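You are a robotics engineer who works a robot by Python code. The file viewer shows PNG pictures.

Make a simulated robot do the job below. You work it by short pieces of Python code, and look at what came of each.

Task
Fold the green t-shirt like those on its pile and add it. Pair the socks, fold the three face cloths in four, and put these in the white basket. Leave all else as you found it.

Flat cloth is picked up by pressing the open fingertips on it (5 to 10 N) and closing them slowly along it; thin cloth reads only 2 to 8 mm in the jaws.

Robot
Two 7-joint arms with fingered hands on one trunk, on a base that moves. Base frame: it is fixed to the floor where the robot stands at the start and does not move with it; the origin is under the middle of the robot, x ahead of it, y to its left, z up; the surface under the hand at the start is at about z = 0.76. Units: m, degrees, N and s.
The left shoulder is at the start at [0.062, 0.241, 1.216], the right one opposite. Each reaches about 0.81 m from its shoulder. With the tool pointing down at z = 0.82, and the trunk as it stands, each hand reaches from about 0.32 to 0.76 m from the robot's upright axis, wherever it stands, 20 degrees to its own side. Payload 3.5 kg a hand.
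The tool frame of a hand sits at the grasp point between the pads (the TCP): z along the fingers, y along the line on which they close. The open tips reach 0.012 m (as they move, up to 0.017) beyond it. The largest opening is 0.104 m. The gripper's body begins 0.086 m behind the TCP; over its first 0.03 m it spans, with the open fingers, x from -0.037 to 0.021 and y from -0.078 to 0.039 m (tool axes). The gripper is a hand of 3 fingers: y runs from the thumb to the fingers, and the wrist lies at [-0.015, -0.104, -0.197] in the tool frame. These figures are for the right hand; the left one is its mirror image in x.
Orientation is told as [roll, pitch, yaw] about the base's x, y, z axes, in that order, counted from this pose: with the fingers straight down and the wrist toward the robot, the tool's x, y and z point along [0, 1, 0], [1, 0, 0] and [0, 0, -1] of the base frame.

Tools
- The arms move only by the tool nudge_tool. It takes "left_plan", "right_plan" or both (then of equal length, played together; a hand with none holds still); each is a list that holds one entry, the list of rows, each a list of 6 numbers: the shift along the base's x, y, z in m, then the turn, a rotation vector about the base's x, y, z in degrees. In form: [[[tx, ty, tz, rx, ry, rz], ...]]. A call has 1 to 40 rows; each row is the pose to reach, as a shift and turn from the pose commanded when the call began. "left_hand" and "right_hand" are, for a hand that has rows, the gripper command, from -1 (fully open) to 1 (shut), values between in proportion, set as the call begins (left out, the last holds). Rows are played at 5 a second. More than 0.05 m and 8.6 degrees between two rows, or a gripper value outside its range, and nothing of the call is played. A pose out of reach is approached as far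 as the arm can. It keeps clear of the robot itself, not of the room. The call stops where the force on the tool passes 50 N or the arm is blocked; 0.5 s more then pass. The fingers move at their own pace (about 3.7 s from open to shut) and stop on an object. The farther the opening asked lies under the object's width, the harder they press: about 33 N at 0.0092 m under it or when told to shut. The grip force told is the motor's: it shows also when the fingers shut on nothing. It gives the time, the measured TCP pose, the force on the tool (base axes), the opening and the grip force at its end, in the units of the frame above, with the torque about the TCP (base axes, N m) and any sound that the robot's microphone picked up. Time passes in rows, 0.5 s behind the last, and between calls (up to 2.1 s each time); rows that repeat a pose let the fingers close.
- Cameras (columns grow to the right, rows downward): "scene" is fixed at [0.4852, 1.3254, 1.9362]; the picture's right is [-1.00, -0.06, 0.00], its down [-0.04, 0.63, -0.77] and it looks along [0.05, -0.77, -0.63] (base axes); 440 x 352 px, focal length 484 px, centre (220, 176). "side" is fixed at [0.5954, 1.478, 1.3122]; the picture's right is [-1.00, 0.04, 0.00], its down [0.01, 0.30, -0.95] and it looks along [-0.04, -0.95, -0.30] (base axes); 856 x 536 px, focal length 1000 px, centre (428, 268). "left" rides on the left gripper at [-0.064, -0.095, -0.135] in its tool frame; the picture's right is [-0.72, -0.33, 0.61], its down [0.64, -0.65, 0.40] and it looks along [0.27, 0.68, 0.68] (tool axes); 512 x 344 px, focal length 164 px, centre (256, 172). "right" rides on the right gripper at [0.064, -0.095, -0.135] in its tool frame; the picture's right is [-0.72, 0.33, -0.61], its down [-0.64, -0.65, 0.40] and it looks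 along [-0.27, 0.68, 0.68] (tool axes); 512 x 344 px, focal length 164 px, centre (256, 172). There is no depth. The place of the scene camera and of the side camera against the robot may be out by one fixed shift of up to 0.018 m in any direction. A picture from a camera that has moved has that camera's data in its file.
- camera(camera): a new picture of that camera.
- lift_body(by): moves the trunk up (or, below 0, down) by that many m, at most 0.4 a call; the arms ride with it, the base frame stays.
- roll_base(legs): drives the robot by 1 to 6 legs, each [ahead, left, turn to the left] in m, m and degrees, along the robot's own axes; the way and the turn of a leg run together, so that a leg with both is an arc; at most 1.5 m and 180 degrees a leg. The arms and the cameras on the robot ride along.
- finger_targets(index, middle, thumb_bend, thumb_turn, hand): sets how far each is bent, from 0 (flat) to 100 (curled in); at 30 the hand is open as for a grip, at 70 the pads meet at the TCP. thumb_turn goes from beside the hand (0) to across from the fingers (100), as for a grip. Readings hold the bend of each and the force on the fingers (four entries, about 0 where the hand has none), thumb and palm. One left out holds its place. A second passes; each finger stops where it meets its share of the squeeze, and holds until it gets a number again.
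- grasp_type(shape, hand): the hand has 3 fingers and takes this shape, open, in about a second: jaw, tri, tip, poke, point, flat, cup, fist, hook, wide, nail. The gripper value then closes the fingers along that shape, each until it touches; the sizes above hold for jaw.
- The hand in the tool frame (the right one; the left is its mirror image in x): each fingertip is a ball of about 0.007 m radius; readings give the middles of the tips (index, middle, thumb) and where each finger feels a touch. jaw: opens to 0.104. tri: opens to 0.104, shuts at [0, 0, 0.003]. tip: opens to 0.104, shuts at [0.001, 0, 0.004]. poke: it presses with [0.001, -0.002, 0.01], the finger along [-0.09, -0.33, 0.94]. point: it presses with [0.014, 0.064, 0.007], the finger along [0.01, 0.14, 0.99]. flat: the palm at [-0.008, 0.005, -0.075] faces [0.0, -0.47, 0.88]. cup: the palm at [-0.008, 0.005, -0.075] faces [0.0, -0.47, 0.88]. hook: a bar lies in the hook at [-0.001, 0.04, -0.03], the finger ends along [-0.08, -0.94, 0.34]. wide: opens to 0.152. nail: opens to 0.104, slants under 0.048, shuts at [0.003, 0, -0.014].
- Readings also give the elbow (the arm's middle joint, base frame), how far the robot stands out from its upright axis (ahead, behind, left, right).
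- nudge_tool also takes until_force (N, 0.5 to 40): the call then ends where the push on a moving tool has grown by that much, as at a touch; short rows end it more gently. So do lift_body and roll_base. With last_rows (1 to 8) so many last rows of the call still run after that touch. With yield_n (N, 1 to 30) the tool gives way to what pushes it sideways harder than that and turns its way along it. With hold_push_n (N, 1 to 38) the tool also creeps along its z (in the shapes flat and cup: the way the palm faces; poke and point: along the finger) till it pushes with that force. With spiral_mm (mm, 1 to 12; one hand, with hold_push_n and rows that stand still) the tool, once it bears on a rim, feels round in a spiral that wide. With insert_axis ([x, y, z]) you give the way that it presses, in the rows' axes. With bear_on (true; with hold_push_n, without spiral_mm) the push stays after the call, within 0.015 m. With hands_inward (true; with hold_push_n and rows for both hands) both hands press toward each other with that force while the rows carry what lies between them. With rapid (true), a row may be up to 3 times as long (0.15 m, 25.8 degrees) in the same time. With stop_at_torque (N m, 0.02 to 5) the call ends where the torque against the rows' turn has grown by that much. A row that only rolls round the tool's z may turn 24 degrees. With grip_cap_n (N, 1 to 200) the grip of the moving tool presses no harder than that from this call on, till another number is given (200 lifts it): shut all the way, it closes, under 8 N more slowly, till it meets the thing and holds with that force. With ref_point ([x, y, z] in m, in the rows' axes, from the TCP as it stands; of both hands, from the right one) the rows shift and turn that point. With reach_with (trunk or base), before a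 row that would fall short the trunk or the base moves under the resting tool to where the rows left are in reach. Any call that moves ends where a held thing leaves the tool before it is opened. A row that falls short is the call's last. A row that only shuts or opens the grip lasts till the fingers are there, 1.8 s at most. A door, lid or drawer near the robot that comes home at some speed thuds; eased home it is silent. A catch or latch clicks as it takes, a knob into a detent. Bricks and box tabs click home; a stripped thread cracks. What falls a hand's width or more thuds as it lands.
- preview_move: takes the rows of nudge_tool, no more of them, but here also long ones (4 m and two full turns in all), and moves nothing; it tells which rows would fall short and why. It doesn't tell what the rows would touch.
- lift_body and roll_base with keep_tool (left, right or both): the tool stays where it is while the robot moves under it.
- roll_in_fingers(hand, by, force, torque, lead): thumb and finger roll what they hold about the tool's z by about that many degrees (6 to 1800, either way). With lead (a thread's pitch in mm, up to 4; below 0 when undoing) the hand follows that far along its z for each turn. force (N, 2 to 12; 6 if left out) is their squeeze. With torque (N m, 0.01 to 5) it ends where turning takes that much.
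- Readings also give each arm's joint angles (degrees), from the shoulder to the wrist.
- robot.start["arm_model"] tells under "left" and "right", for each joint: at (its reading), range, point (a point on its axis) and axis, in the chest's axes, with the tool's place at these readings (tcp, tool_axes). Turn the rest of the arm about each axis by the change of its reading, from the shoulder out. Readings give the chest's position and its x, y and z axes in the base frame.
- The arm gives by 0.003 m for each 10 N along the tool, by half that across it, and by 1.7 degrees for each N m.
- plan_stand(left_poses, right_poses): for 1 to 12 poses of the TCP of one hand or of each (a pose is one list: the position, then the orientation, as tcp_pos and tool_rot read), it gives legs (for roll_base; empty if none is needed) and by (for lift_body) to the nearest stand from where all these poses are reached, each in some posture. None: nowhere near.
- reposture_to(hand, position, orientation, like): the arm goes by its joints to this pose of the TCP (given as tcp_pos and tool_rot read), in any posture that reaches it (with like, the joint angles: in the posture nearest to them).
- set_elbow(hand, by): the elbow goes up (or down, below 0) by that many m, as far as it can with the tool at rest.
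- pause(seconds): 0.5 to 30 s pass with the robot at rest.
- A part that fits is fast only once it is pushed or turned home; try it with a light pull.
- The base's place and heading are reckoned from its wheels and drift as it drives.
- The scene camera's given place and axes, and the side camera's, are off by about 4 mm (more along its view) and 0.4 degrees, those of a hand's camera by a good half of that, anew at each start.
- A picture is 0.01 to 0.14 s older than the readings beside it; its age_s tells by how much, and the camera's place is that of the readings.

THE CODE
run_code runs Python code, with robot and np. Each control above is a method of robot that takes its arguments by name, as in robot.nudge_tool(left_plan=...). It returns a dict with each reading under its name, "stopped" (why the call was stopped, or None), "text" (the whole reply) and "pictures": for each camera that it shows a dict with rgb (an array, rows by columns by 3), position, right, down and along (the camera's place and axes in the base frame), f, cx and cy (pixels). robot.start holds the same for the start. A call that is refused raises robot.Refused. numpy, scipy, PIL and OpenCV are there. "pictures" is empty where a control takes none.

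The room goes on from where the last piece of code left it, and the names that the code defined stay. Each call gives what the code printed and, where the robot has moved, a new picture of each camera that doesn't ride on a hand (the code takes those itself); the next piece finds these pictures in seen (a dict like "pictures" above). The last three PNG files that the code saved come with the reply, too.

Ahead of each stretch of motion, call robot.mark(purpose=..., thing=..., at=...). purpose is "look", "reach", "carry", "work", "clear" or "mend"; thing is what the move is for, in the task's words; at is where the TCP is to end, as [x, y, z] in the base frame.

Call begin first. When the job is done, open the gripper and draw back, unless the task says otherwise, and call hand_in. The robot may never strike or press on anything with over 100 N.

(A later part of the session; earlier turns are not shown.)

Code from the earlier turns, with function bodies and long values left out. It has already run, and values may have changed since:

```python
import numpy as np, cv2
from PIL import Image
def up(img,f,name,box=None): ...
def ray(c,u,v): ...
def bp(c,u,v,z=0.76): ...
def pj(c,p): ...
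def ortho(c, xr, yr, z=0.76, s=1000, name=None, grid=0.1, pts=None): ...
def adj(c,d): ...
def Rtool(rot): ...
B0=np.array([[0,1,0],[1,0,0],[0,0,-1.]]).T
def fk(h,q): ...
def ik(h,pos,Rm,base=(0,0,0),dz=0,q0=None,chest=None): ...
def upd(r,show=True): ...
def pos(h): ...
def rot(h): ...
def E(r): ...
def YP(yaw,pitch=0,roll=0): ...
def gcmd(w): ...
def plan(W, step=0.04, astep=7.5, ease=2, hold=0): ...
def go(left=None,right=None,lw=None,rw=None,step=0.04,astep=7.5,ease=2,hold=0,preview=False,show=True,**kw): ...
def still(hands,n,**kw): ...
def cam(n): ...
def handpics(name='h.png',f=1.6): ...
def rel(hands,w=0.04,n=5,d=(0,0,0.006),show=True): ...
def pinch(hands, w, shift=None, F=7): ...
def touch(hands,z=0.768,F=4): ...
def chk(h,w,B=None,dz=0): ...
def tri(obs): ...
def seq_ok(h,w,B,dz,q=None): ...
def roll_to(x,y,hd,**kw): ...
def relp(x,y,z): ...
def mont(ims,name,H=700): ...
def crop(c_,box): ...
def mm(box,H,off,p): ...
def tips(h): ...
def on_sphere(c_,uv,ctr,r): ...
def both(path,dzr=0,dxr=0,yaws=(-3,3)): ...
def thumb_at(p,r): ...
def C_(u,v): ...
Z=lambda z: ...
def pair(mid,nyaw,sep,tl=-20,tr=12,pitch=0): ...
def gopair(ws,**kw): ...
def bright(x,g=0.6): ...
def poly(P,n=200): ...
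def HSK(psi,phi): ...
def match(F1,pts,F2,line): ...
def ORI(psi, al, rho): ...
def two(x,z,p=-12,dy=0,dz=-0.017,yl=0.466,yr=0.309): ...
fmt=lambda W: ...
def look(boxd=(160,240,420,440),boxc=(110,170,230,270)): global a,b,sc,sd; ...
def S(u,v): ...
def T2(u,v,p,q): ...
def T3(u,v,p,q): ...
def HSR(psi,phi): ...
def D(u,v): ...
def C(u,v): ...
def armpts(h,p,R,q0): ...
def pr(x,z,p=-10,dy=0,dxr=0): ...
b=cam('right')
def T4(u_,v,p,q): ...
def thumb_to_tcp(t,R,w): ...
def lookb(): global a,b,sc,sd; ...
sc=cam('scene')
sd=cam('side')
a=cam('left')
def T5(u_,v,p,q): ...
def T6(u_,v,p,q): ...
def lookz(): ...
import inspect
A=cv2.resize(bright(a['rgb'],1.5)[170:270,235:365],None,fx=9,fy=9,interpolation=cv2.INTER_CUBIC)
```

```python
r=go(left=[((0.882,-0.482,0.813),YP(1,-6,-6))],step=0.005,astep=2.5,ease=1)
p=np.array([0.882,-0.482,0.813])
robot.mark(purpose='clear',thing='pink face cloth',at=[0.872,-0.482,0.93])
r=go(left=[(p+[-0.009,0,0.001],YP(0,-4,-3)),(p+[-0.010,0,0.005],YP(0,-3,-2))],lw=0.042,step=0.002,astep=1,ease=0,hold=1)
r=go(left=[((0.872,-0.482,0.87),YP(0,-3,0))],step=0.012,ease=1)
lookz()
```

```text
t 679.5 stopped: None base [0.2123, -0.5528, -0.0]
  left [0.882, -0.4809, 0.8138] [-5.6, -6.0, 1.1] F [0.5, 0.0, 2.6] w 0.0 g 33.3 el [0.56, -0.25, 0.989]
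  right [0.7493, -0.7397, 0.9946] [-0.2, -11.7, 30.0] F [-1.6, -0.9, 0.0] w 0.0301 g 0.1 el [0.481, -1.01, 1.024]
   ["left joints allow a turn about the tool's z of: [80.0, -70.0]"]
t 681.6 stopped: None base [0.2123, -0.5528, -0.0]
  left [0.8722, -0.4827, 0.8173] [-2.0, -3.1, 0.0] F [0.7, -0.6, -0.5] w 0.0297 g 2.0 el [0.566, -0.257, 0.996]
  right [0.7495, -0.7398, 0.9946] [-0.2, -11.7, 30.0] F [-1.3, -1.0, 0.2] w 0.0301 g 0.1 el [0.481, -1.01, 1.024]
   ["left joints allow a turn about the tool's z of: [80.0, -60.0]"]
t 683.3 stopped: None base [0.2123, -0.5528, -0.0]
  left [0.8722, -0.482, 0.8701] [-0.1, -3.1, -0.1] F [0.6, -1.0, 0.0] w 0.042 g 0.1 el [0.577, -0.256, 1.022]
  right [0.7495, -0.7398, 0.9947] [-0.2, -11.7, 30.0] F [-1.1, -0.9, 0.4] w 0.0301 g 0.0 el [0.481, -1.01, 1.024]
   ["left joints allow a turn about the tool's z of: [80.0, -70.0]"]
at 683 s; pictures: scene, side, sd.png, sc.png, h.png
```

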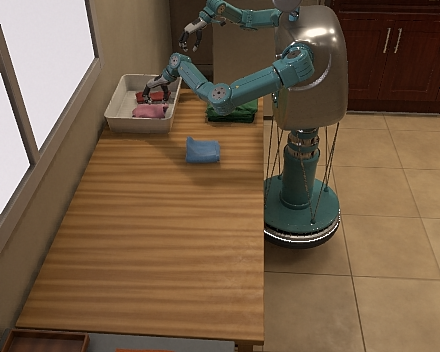

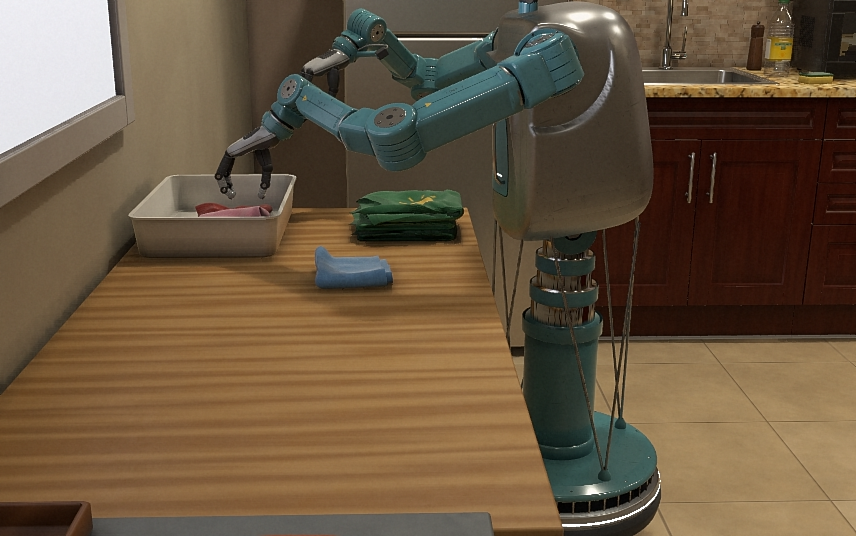

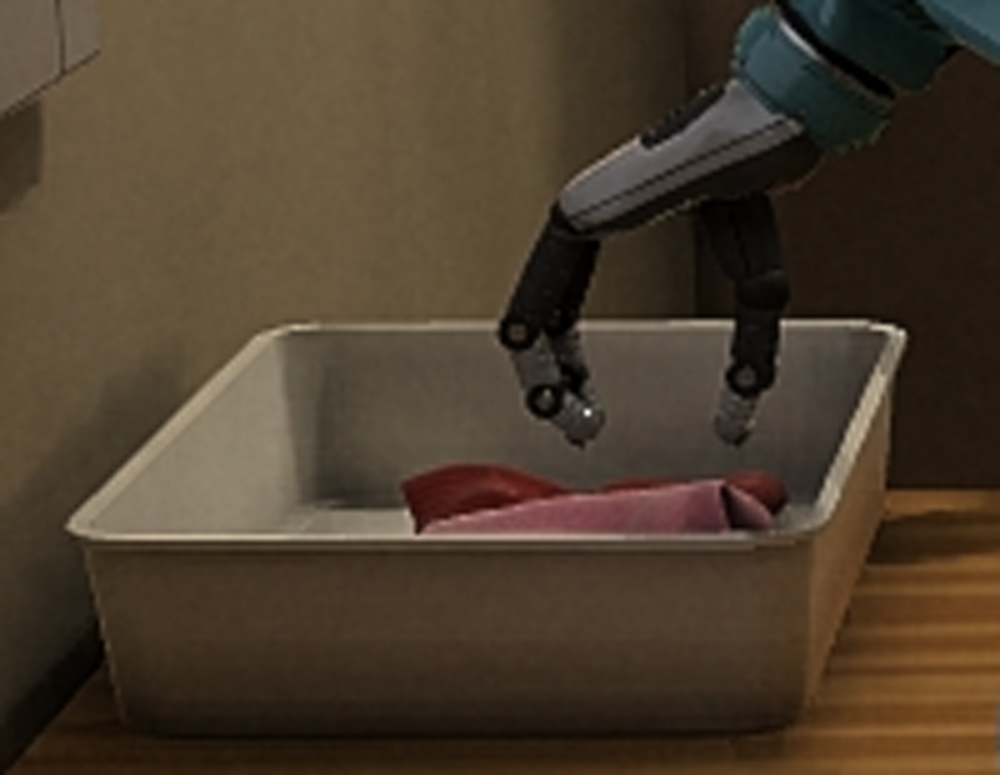

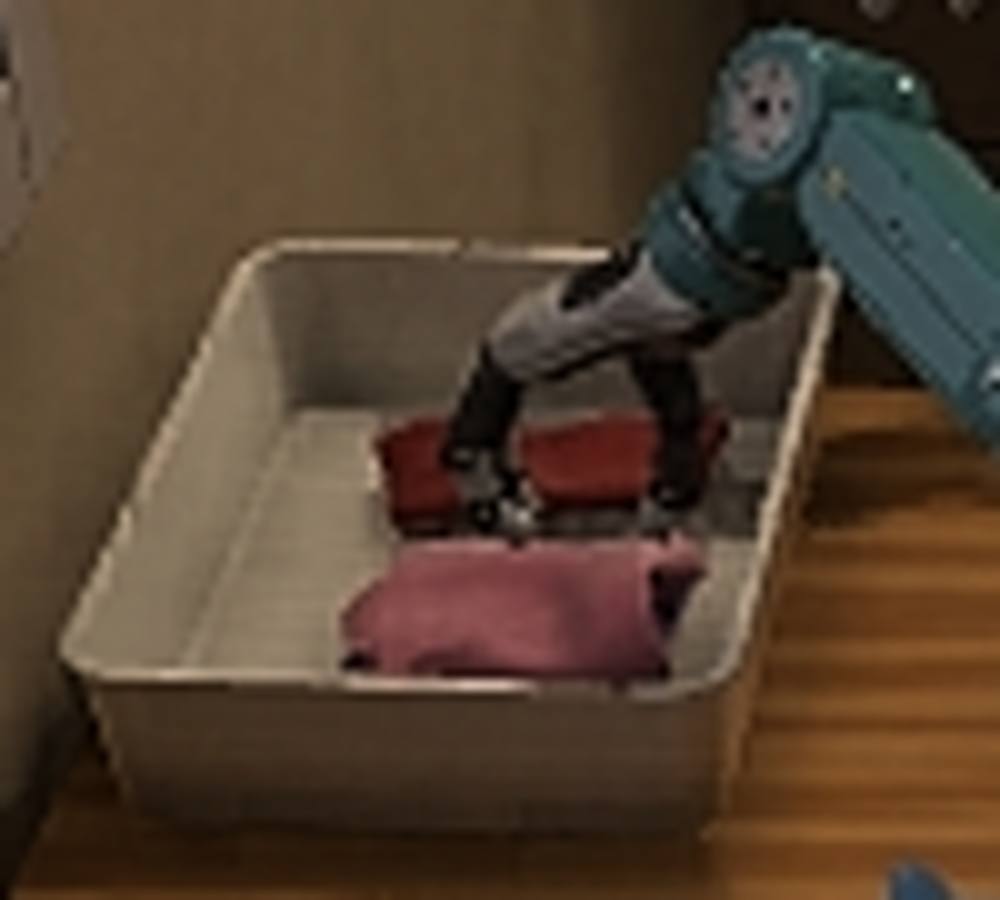

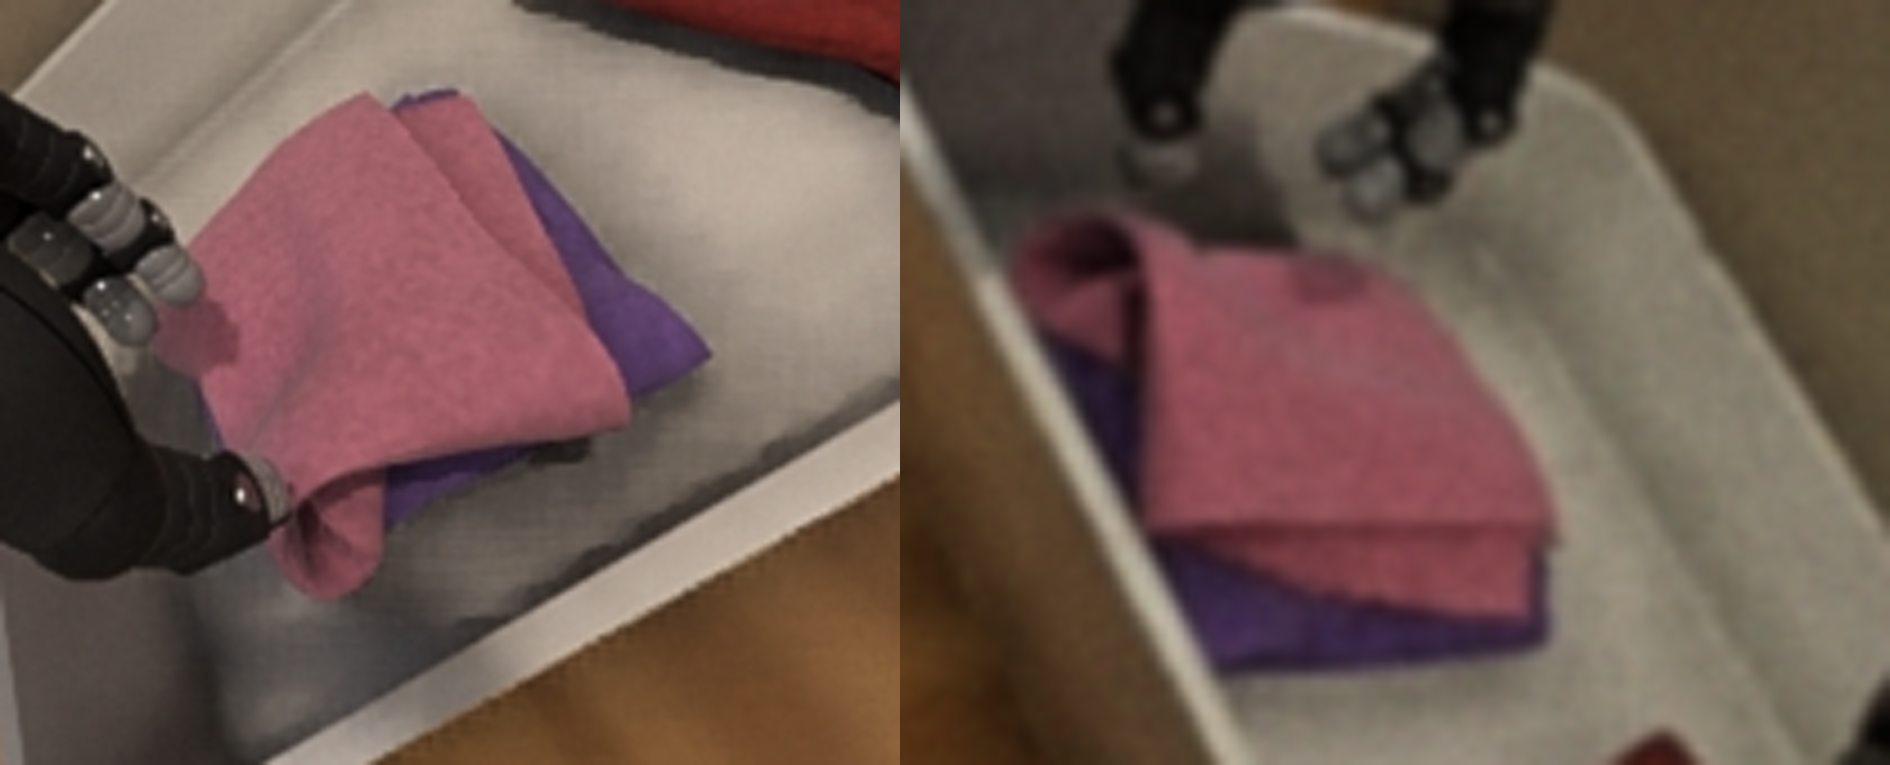

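```python
for nm,uv in dict(upfar=((365,95),(1555,545)),lowfar=((465,93),(1522,615)),upnear=((628,425),(1150,528)),looptop=((300,505),(1120,215))).items():
    print(nm,T6(*uv[0],*uv[1]))
o=ortho(a,(0.78,1.10),(-0.68,-0.36),z=0.803,s=2500,name='o.png')
```

```text
upfar (array([ 0.9745, -0.5589,  0.8   ]), [np.float64(1.7), np.float64(0.9)])
lowfar (array([ 0.9462, -0.582 ,  0.7977]), [np.float64(1.8), np.float64(1.0)])
upnear (array([ 0.8312, -0.5483,  0.8095]), [np.float64(1.1), np.float64(0.5)])
looptop (array([ 0.8387, -0.4834,  0.8496]), [np.float64(3.5), np.float64(1.7)])
at 683 s; pictures: o.png
```

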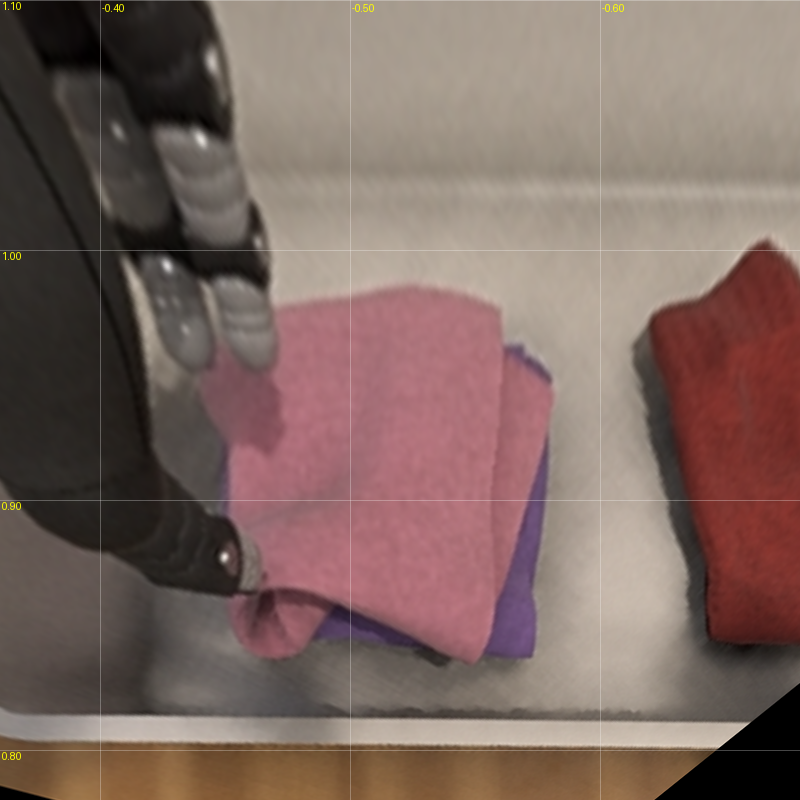

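```python
robot.mark(purpose='reach',thing='blue face cloth',at=[0.77,-0.44,0.905])
r=go(left=[((0.86,-0.475,0.897),YP(0,-3)),((0.77,-0.44,0.905),YP(0,0))],lw=0.047,step=0.03,ease=2)
lookb()
c=pj(a,np.array([0.89,-0.51,0.80])); print(c,a['position'])
A=cv2.resize(bright(a['rgb'],1.5)[int(c[1])-40:int(c[1])+40,int(c[0])-50:int(c[0])+50],None,fx=10,fy=10,interpolation=cv2.INTER_CUBIC)
Bq=cv2.resize(bright(b['rgb'],1.6)[110:180,150:230],None,fx=800/70,fy=800/70,interpolation=cv2.INTER_CUBIC)
Image.fromarray(np.concatenate([A,Bq[:800]],1)).save('h.png')
```

```text
t 684.9 stopped: None base [0.2123, -0.5528, -0.0]
  left [0.7692, -0.4395, 0.904] [0.0, 0.3, 0.4] F [0.8, -0.4, 0.0] w 0.0462 g 0.0 el [0.55, -0.184, 1.018]
  right [0.7495, -0.7399, 0.9945] [-0.2, -11.7, 30.0] F [-1.2, -1.0, 0.0] w 0.0301 g 0.0 el [0.481, -1.01, 1.024]
   ["left joints allow a turn about the tool's z of: [160.0, -140.0]"]
[299.90076737 145.9275914 ] [ 0.6757 -0.5038  1.0404]
at 685 s; pictures: scene, side, sd.png, sc.png, h.png
```

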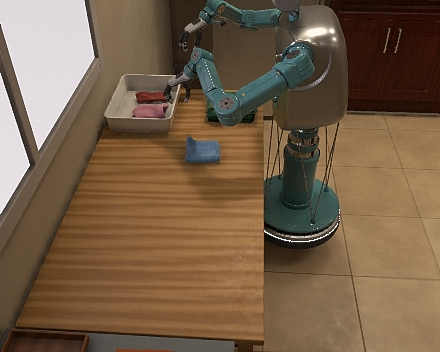

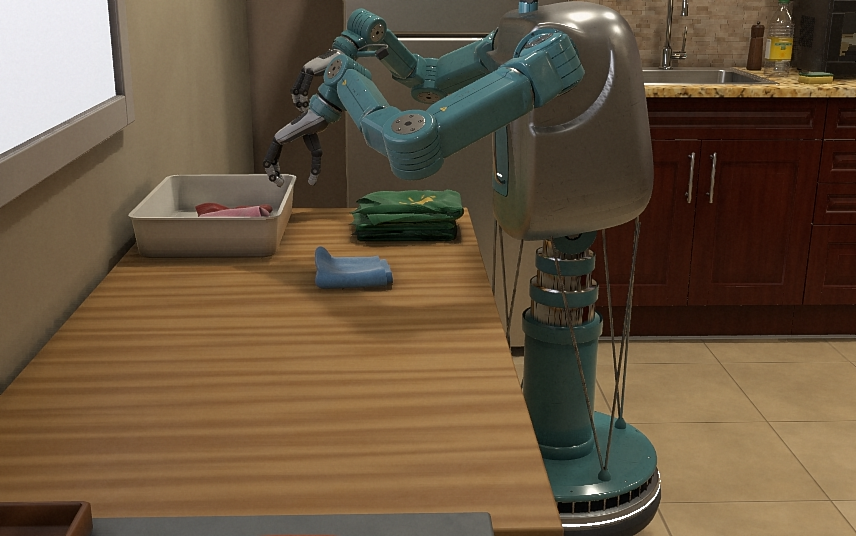

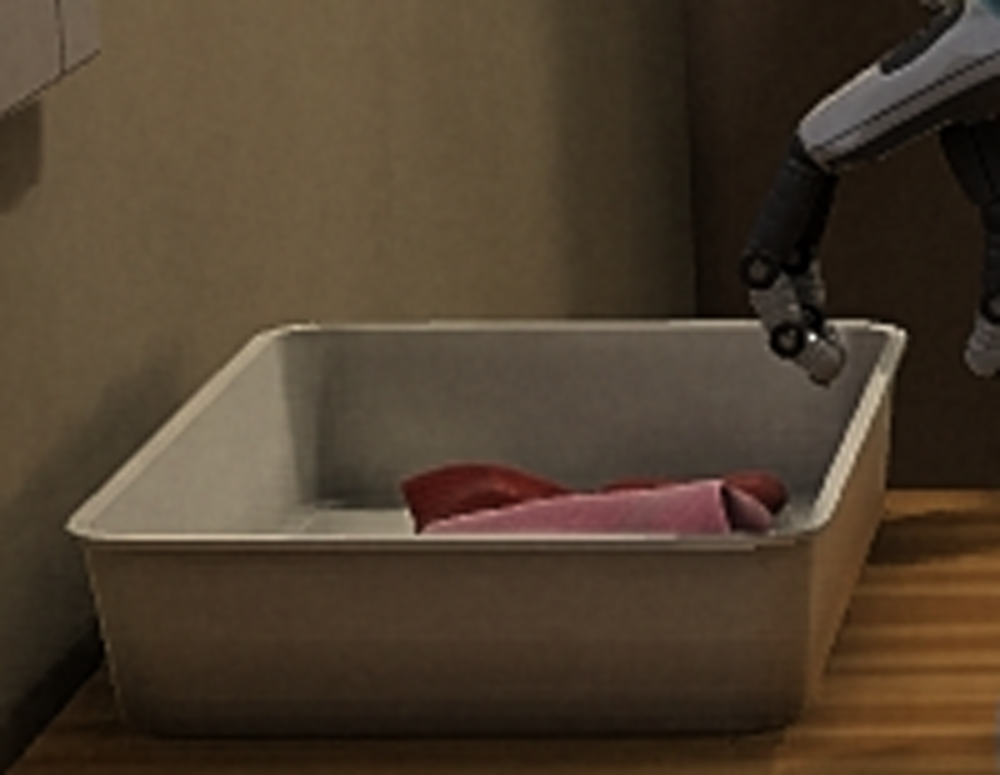

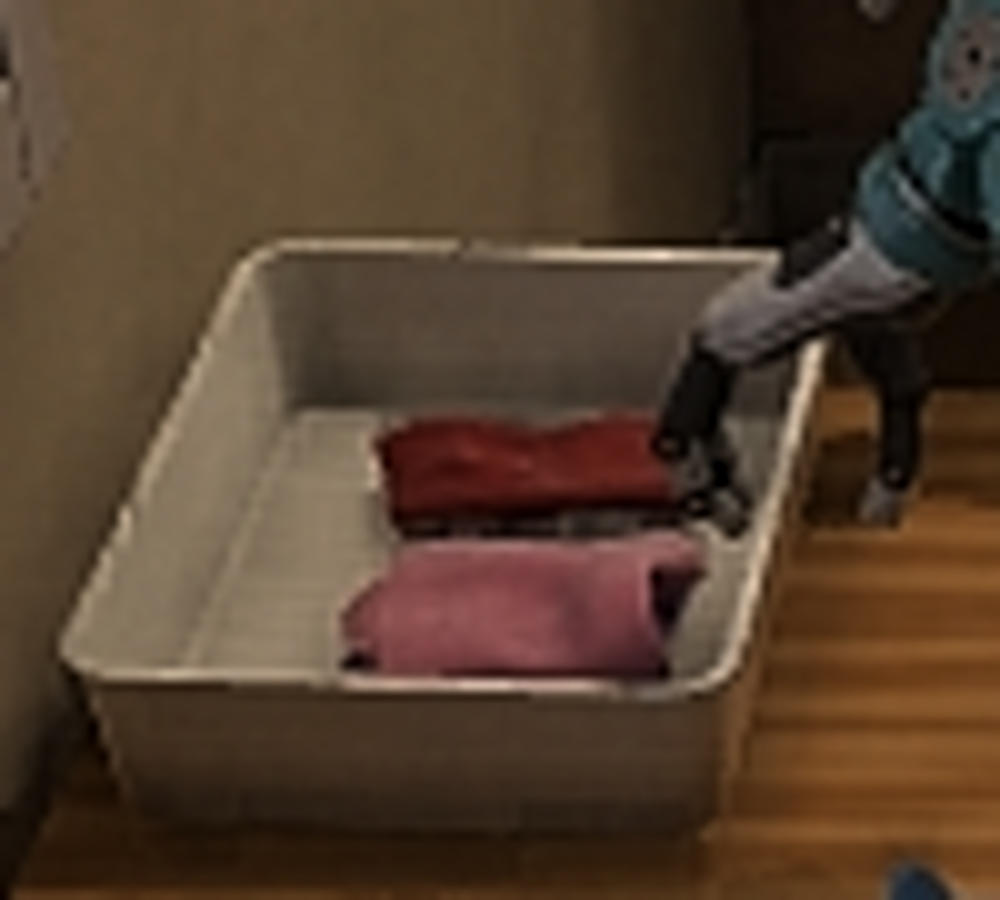

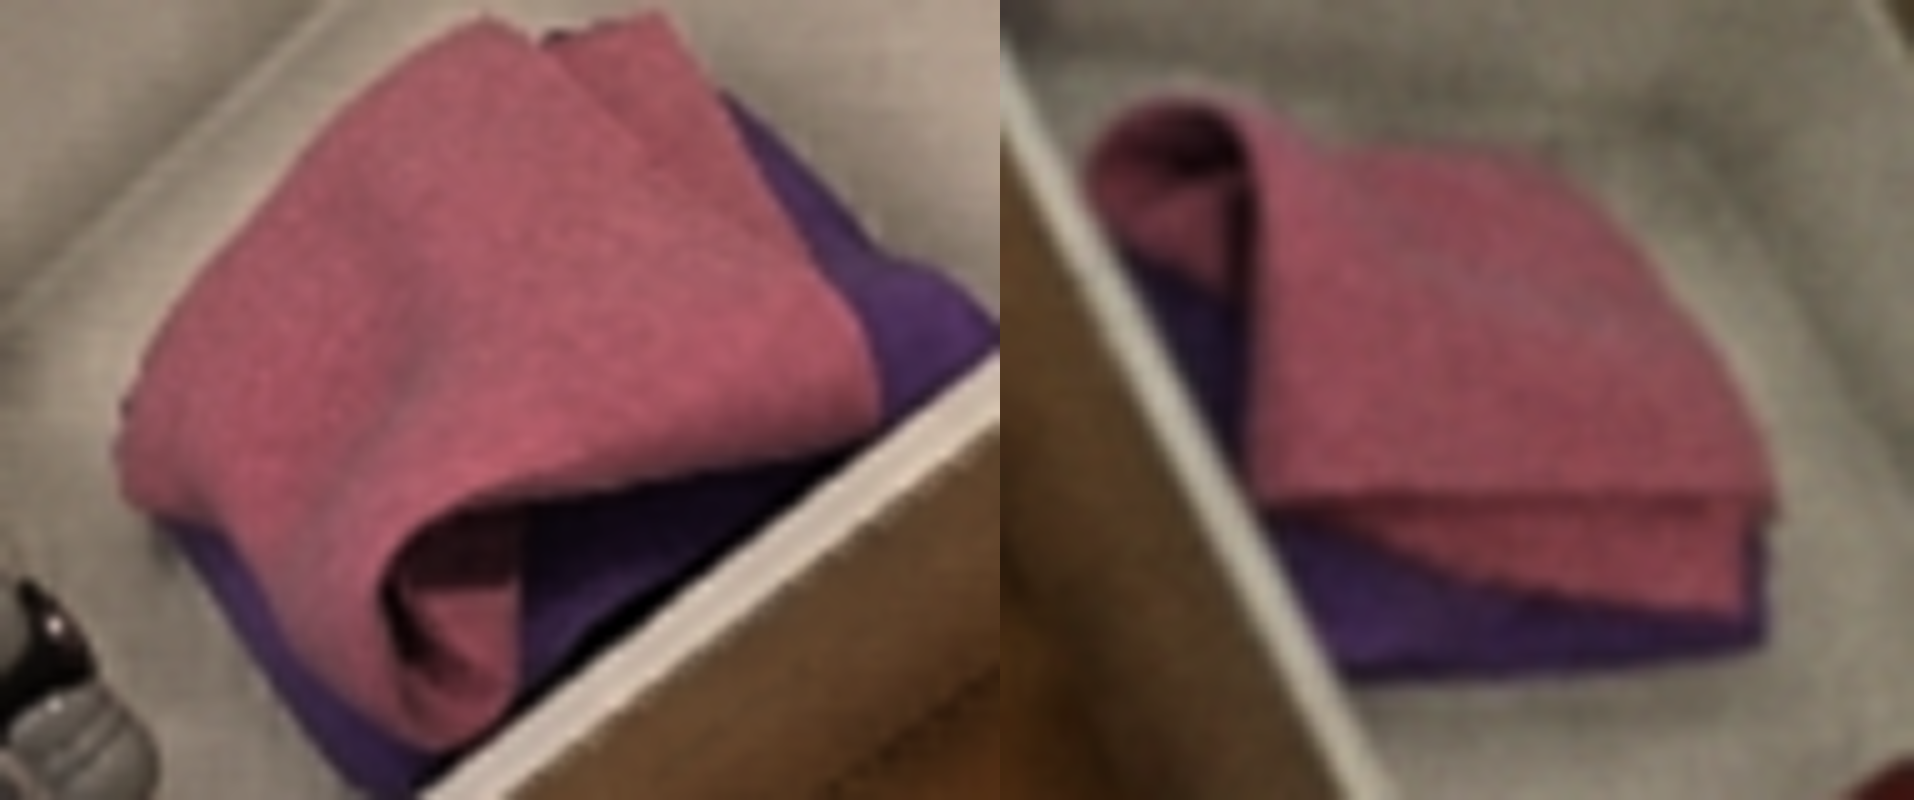

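```python
for nm,uv in dict(low_near678=(1185,525),low_far=(1522,615),low_mid=(1380,580),up_far=(1555,545),up_near=(1150,528),low_hide=(1200,537)).items():
    p=(145+(uv[0]-900)/9,95+uv[1]/9)
    print(nm,[np.round(bp(b,*p,z),3) for z in (0.79,0.80,0.81)])
def T7(u,v,p,q): return tri([(a,(int(c[0])-50+u/10,int(c[1])-40+v/10)),(b,(150+(p-1000)*70/800,110+q*70/800))])
print(T7(485,15,1778,510),T7(662,12,1742,612),T7(878,425,1255,505),T7(520,560,1235,305))
o1=ortho(a,(0.80,1.02),(-0.62,-0.40),z=0.798,s=4000,grid=0.02)
o2=ortho(b,(0.80,1.02),(-0.62,-0.40),z=0.798,s=4000,grid=0.02)
Image.fromarray(bright(np.concatenate([o1,o2],1),1.6)).save('o.png')
```

```text
low_near678 [array([ 0.854, -0.535,  0.79 ]), array([ 0.847, -0.542,  0.8  ]), array([ 0.839, -0.548,  0.81 ])]
low_far [array([ 0.95 , -0.579,  0.79 ]), array([ 0.94 , -0.584,  0.8  ]), array([ 0.929, -0.589,  0.81 ])]
low_mid [array([ 0.905, -0.56 ,  0.79 ]), array([ 0.896, -0.565,  0.8  ]), array([ 0.887, -0.571,  0.81 ])]
up_far [array([ 0.982, -0.554,  0.79 ]), array([ 0.97, -0.56,  0.8 ]), array([ 0.958, -0.566,  0.81 ])]
up_near [array([ 0.844, -0.535,  0.79 ]), array([ 0.837, -0.542,  0.8  ]), array([ 0.83 , -0.549,  0.81 ])]
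low_hide [array([ 0.857, -0.54 ,  0.79 ]), array([ 0.849, -0.546,  0.8  ]), array([ 0.841, -0.552,  0.81 ])]
(array([ 0.9691, -0.5597,  0.8066]), [np.float64(1.1), np.float64(0.8)]) (array([ 0.9464, -0.583 ,  0.7967]), [np.float64(0.2), np.float64(0.2)]) (array([ 0.8305, -0.5481,  0.8077]), [np.float64(0.5), np.float64(0.4)]) (array([ 0.8543, -0.4943,  0.8043]), [np.float64(1.6), np.float64(1.2)])
at 685 s; pictures: o.png
```

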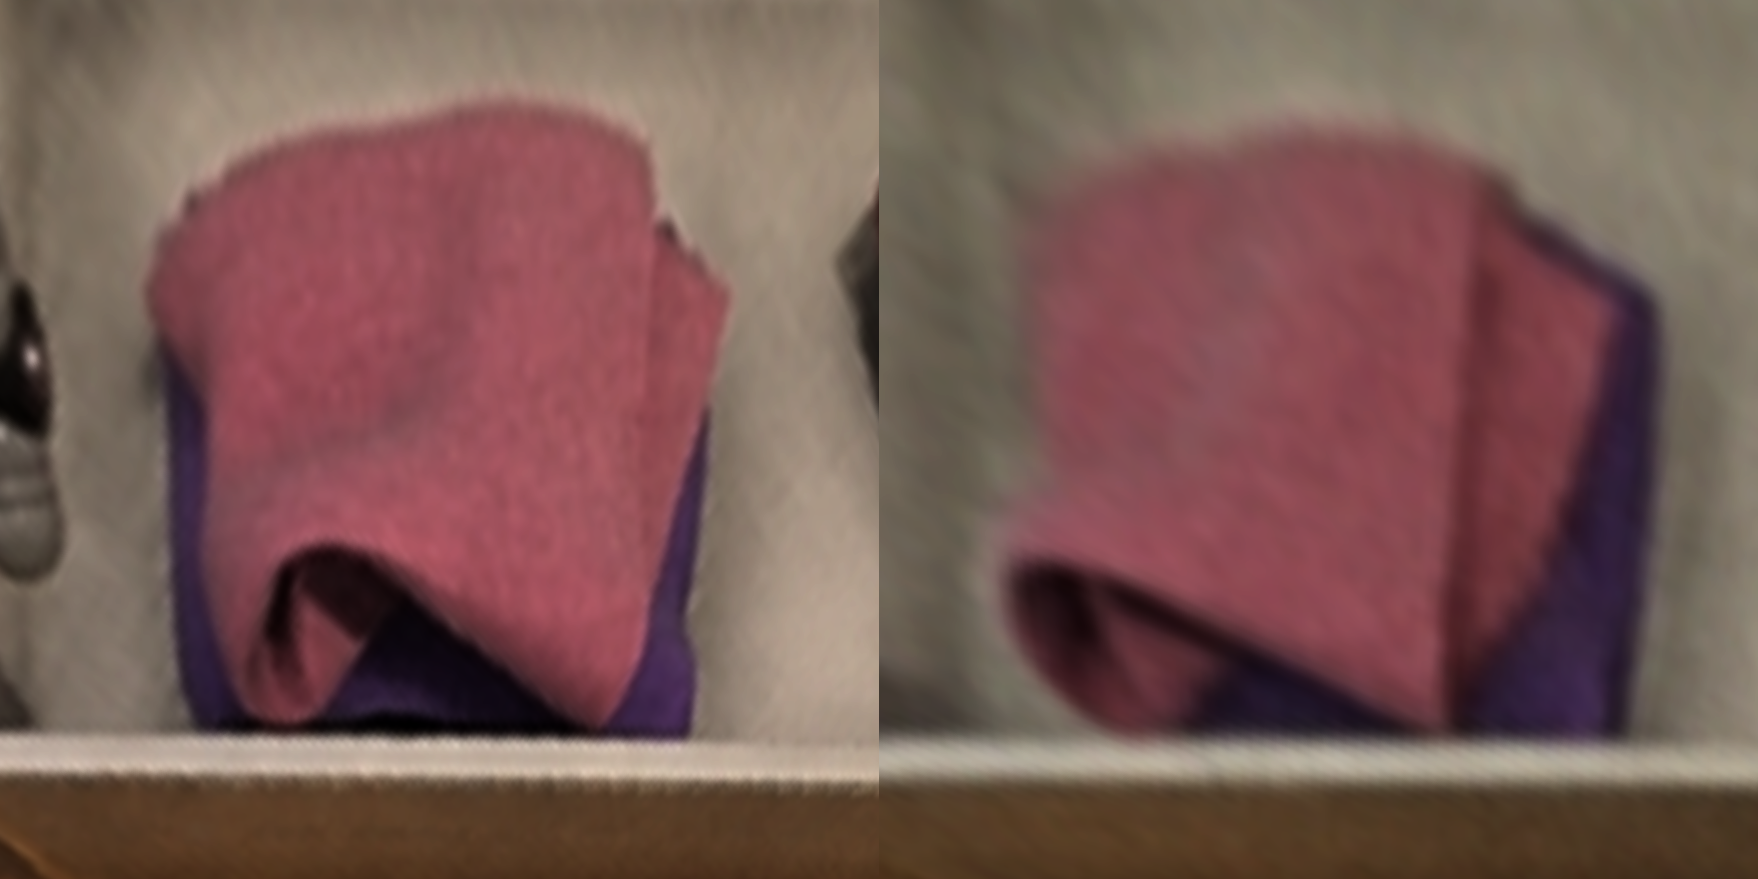

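```python
robot.mark(purpose='reach',thing='blue face cloth',at=[0.715,-0.245,0.87])
r=go(left=[((0.735,-0.33,0.90),YP(0,5)),((0.715,-0.245,0.875),YP(0,10))],step=0.035,ease=2)
look(boxd=(280,210,440,320),boxc=(170,125,240,180))
up(bright(sd['rgb'],1.3),8,'sd.png',(290,225,420,305)); up(bright(sc['rgb'],1.3),16,'sc.png',(175,128,235,172))
o=ortho(a,(0.54,0.80),(-0.40,-0.12),z=0.775,s=3200,grid=0.02,name='h.png')
```

```text
t 686.9 stopped: None base [0.2123, -0.5528, -0.0]
  left [0.7153, -0.2453, 0.8755] [0.1, 10.0, -0.2] F [0.4, -1.1, -0.1] w 0.0462 g 0.1 el [0.433, -0.053, 1.05]
  right [0.7495, -0.7399, 0.9945] [-0.2, -11.7, 30.0] F [-1.6, -1.1, 0.4] w 0.0301 g 0.0 el [0.481, -1.01, 1.024]
   ["left joints allow a turn about the tool's z of: [190.0, -140.0]"]
at 687 s; pictures: scene, side, sd.png, sc.png, h.png
```

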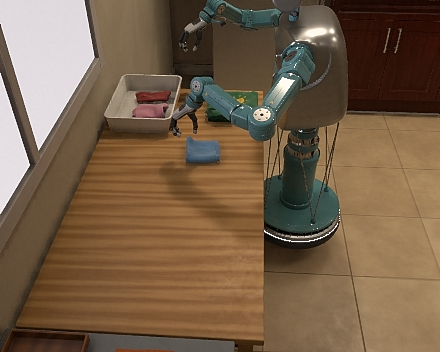

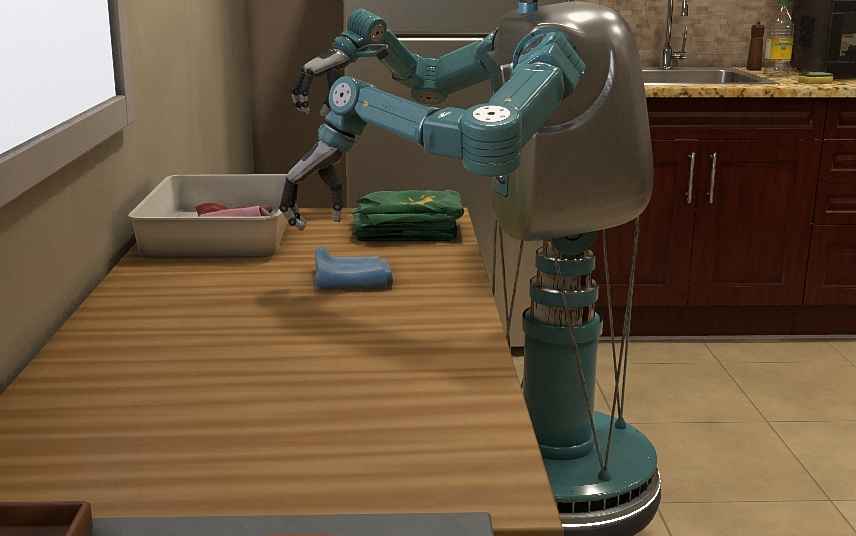

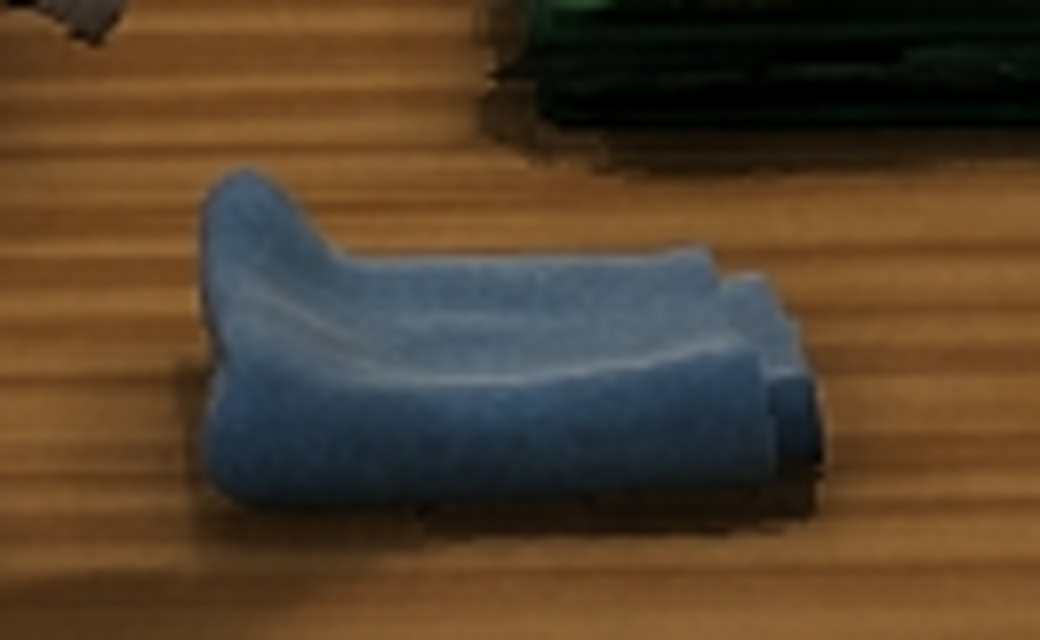

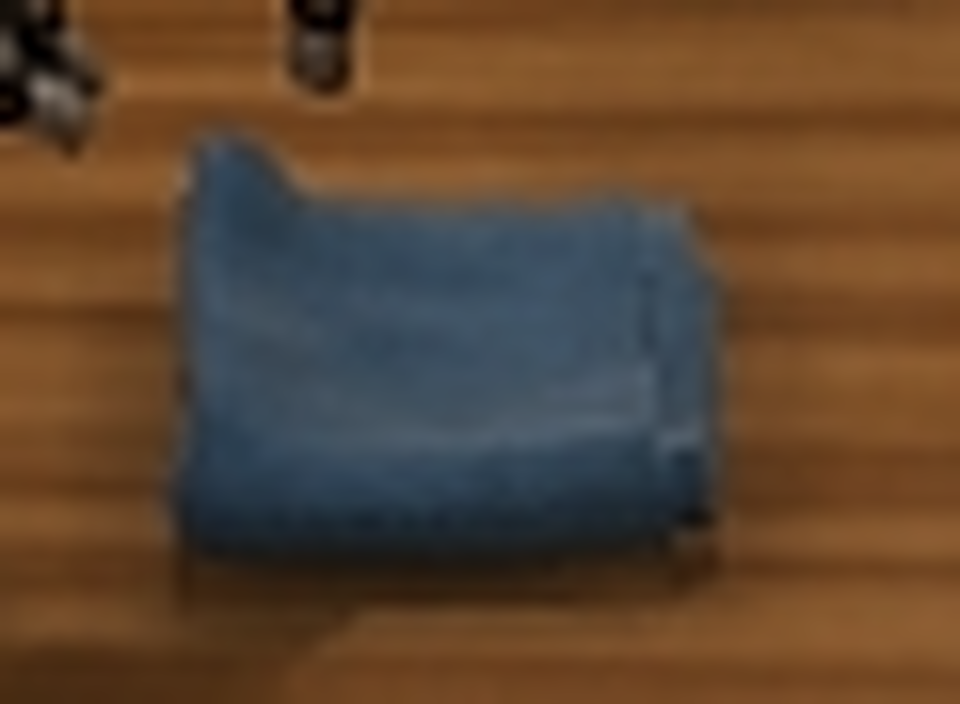

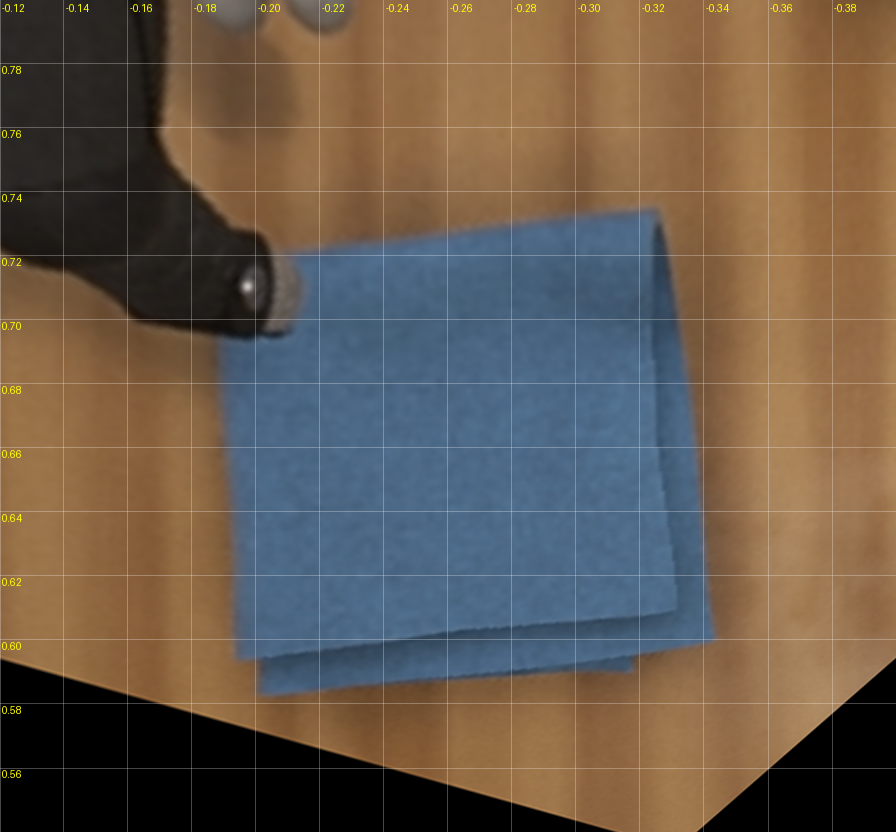

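```python
yaw=5; Rb=YP(yaw,12); hd=np.array([np.cos(np.radians(yaw)),np.sin(np.radians(yaw)),0])
Fp=np.array([0.738,-0.249,0.769])
G=Fp-E(Rb).as_matrix()@B0@np.array([0.002,0.047/2+0.007,0.0035]); print(G)
robot.mark(purpose='reach',thing='blue face cloth',at=list(np.round(G,3)))
r=go(left=[(G+[0.004,0,0.045],Rb),(G+[0.001,0,0.018],Rb)],step=0.025,ease=1)
r=go(left=[(G+[0,0,-0.008],Rb)],step=0.004,ease=0,until_force=4)
print(tips('left'))
look()
up(bright(sd['rgb'],1.3),8,'sd.png',(280,205,420,305)); up(bright(sc['rgb'],1.3),14,'sc.png',(170,118,235,172)); up(bright(a['rgb'],1.3),4,'h.png',(160,100,420,320))
```

```text
[ 0.70917926 -0.25352913  0.77876482]
t 688.2 stopped: None base [0.2123, -0.5528, -0.0]
  left [0.7104, -0.2533, 0.7965] [0.0, 12.0, 5.2] F [1.1, -1.1, 1.2] w 0.0462 g 0.1 el [0.433, -0.065, 1.018]
  right [0.7495, -0.7398, 0.9946] [-0.2, -11.7, 30.0] F [-1.4, -0.9, 0.3] w 0.0301 g 0.0 el [0.481, -1.01, 1.024]
   ["left joints allow a turn about the tool's z of: [180.0, -140.0]"]
t 690.2 stopped: stopped in row 7 (left hand): the force on the tool changed by as much as was asked; the commanded pose now lies on the row's line, as far along as the tool got base [0.2123, -0.5528, -0.0]
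  left [0.7101, -0.2538, 0.7778] [0.0, 11.8, 5.2] F [0.5, -0.2, 2.3] w 0.0473 g 0.1 el [0.431, -0.068, 1.011]
  right [0.7493, -0.7399, 0.9945] [-0.2, -11.7, 30.0] F [-1.8, -1.0, 0.6] w 0.0301 g 0.0 el [0.481, -1.01, 1.024]
   ["left joints allow a turn about the tool's z of: [150.0, -140.0]", "stopped in row 7 (left hand): the force on the tool changed by as much as was asked; the commanded pose now lies on the row's line, as far along as the tool got"]
[[ 0.73943709 -0.25685367  0.76766785]
 [ 0.73724534 -0.24068577  0.76863499]
 [ 0.67845763 -0.25637844  0.78085649]]
at 690 s; pictures: scene, side, sd.png, sc.png, h.png
```

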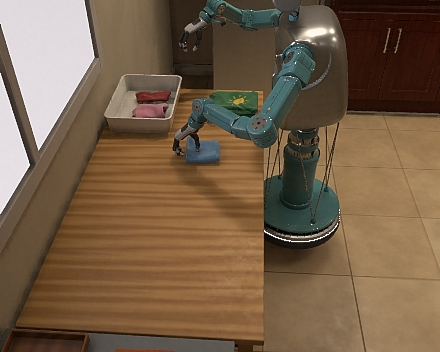

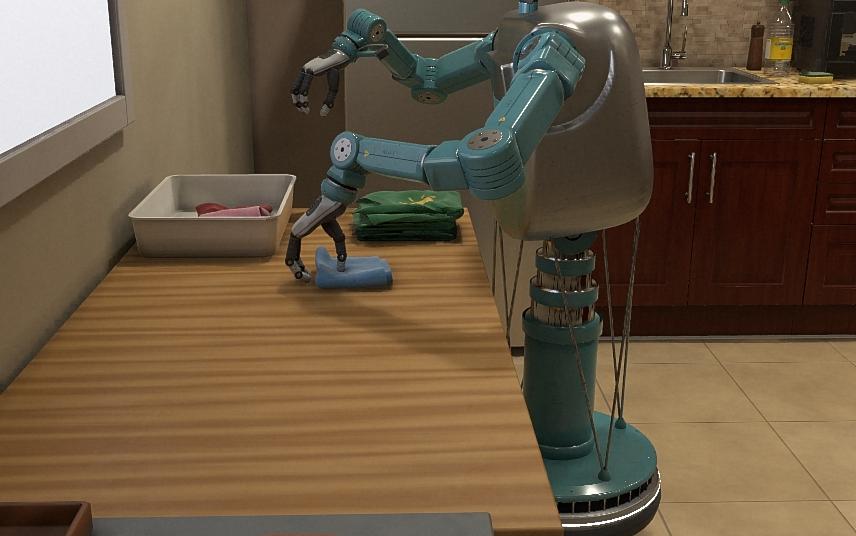

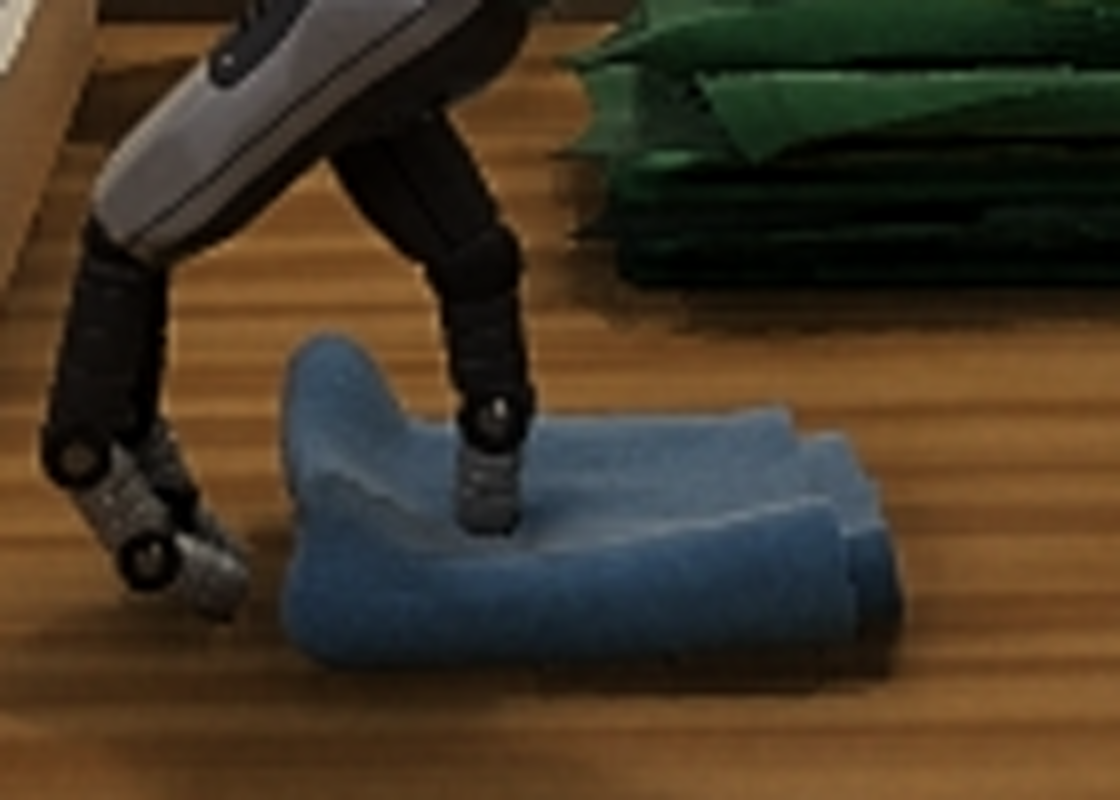

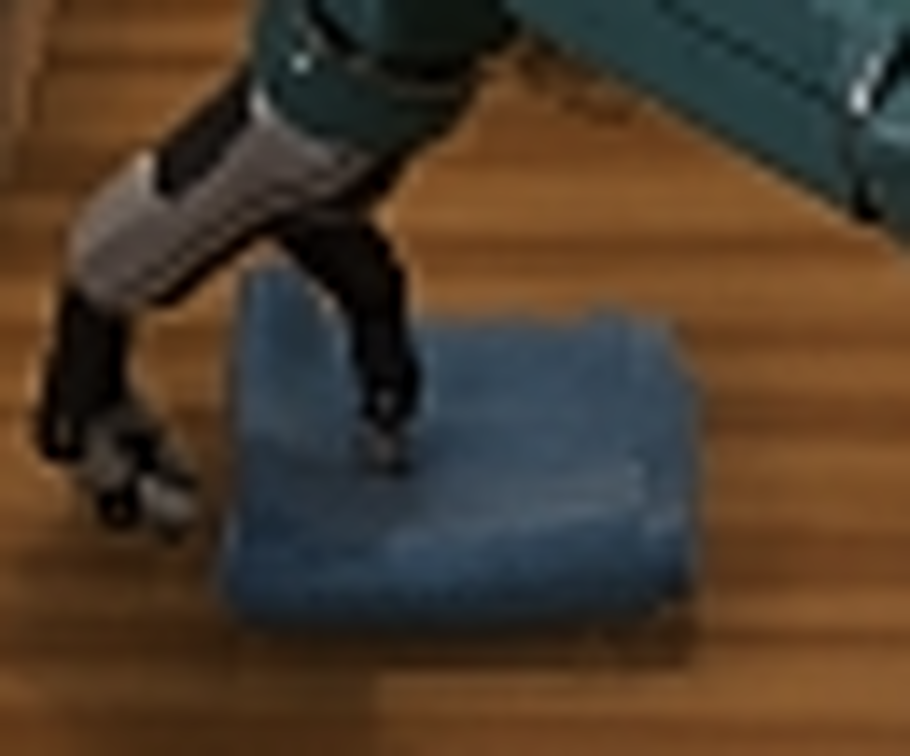

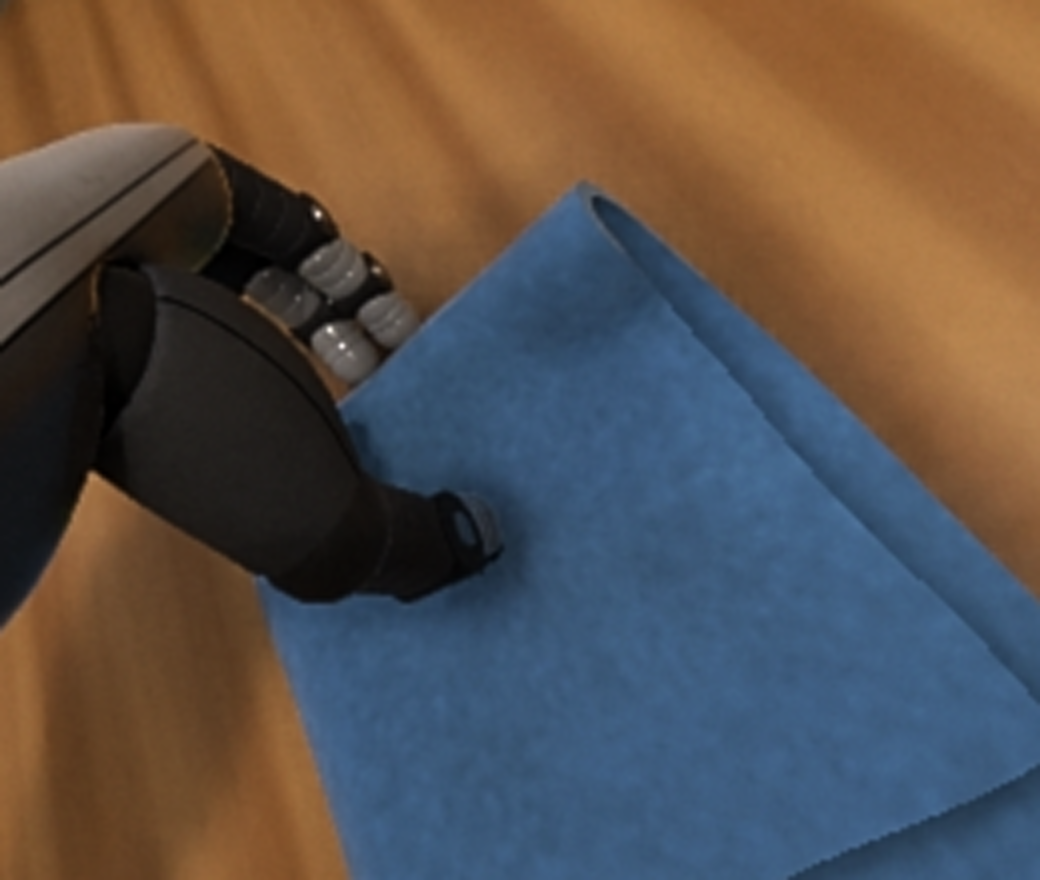

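```python
robot.mark(purpose='work',thing='blue face cloth',at=[0.693,-0.255,0.778])
r=pinch(['left'],0.047,{'left':-hd*0.017},F=5)
print(tips('left'))
look()
up(bright(sd['rgb'],1.3),8,'sd.png',(280,205,420,305)); up(bright(sc['rgb'],1.3),14,'sc.png',(170,118,235,172)); up(bright(a['rgb'],1.3),4,'h.png',(160,100,420,320))
```

```text
t 692.9 stopped: None base [0.2123, -0.5528, -0.0]
  left [0.6929, -0.2555, 0.778] [-0.1, 11.8, 4.7] F [2.4, -1.4, 4.2] w 0.0032 g 28.6 el [0.42, -0.061, 1.014]
  right [0.7494, -0.74, 0.9946] [-0.2, -11.8, 30.0] F [-1.6, -0.9, 0.5] w 0.0301 g 0.0 el [0.481, -1.01, 1.024]
   ["left joints allow a turn about the tool's z of: [200.0, -130.0]"]
[[ 0.69681022 -0.26130837  0.77188175]
 [ 0.69693136 -0.24393937  0.771937  ]
 [ 0.67365877 -0.2570905   0.77702763]]
at 693 s; pictures: scene, side, sd.png, sc.png, h.png
```

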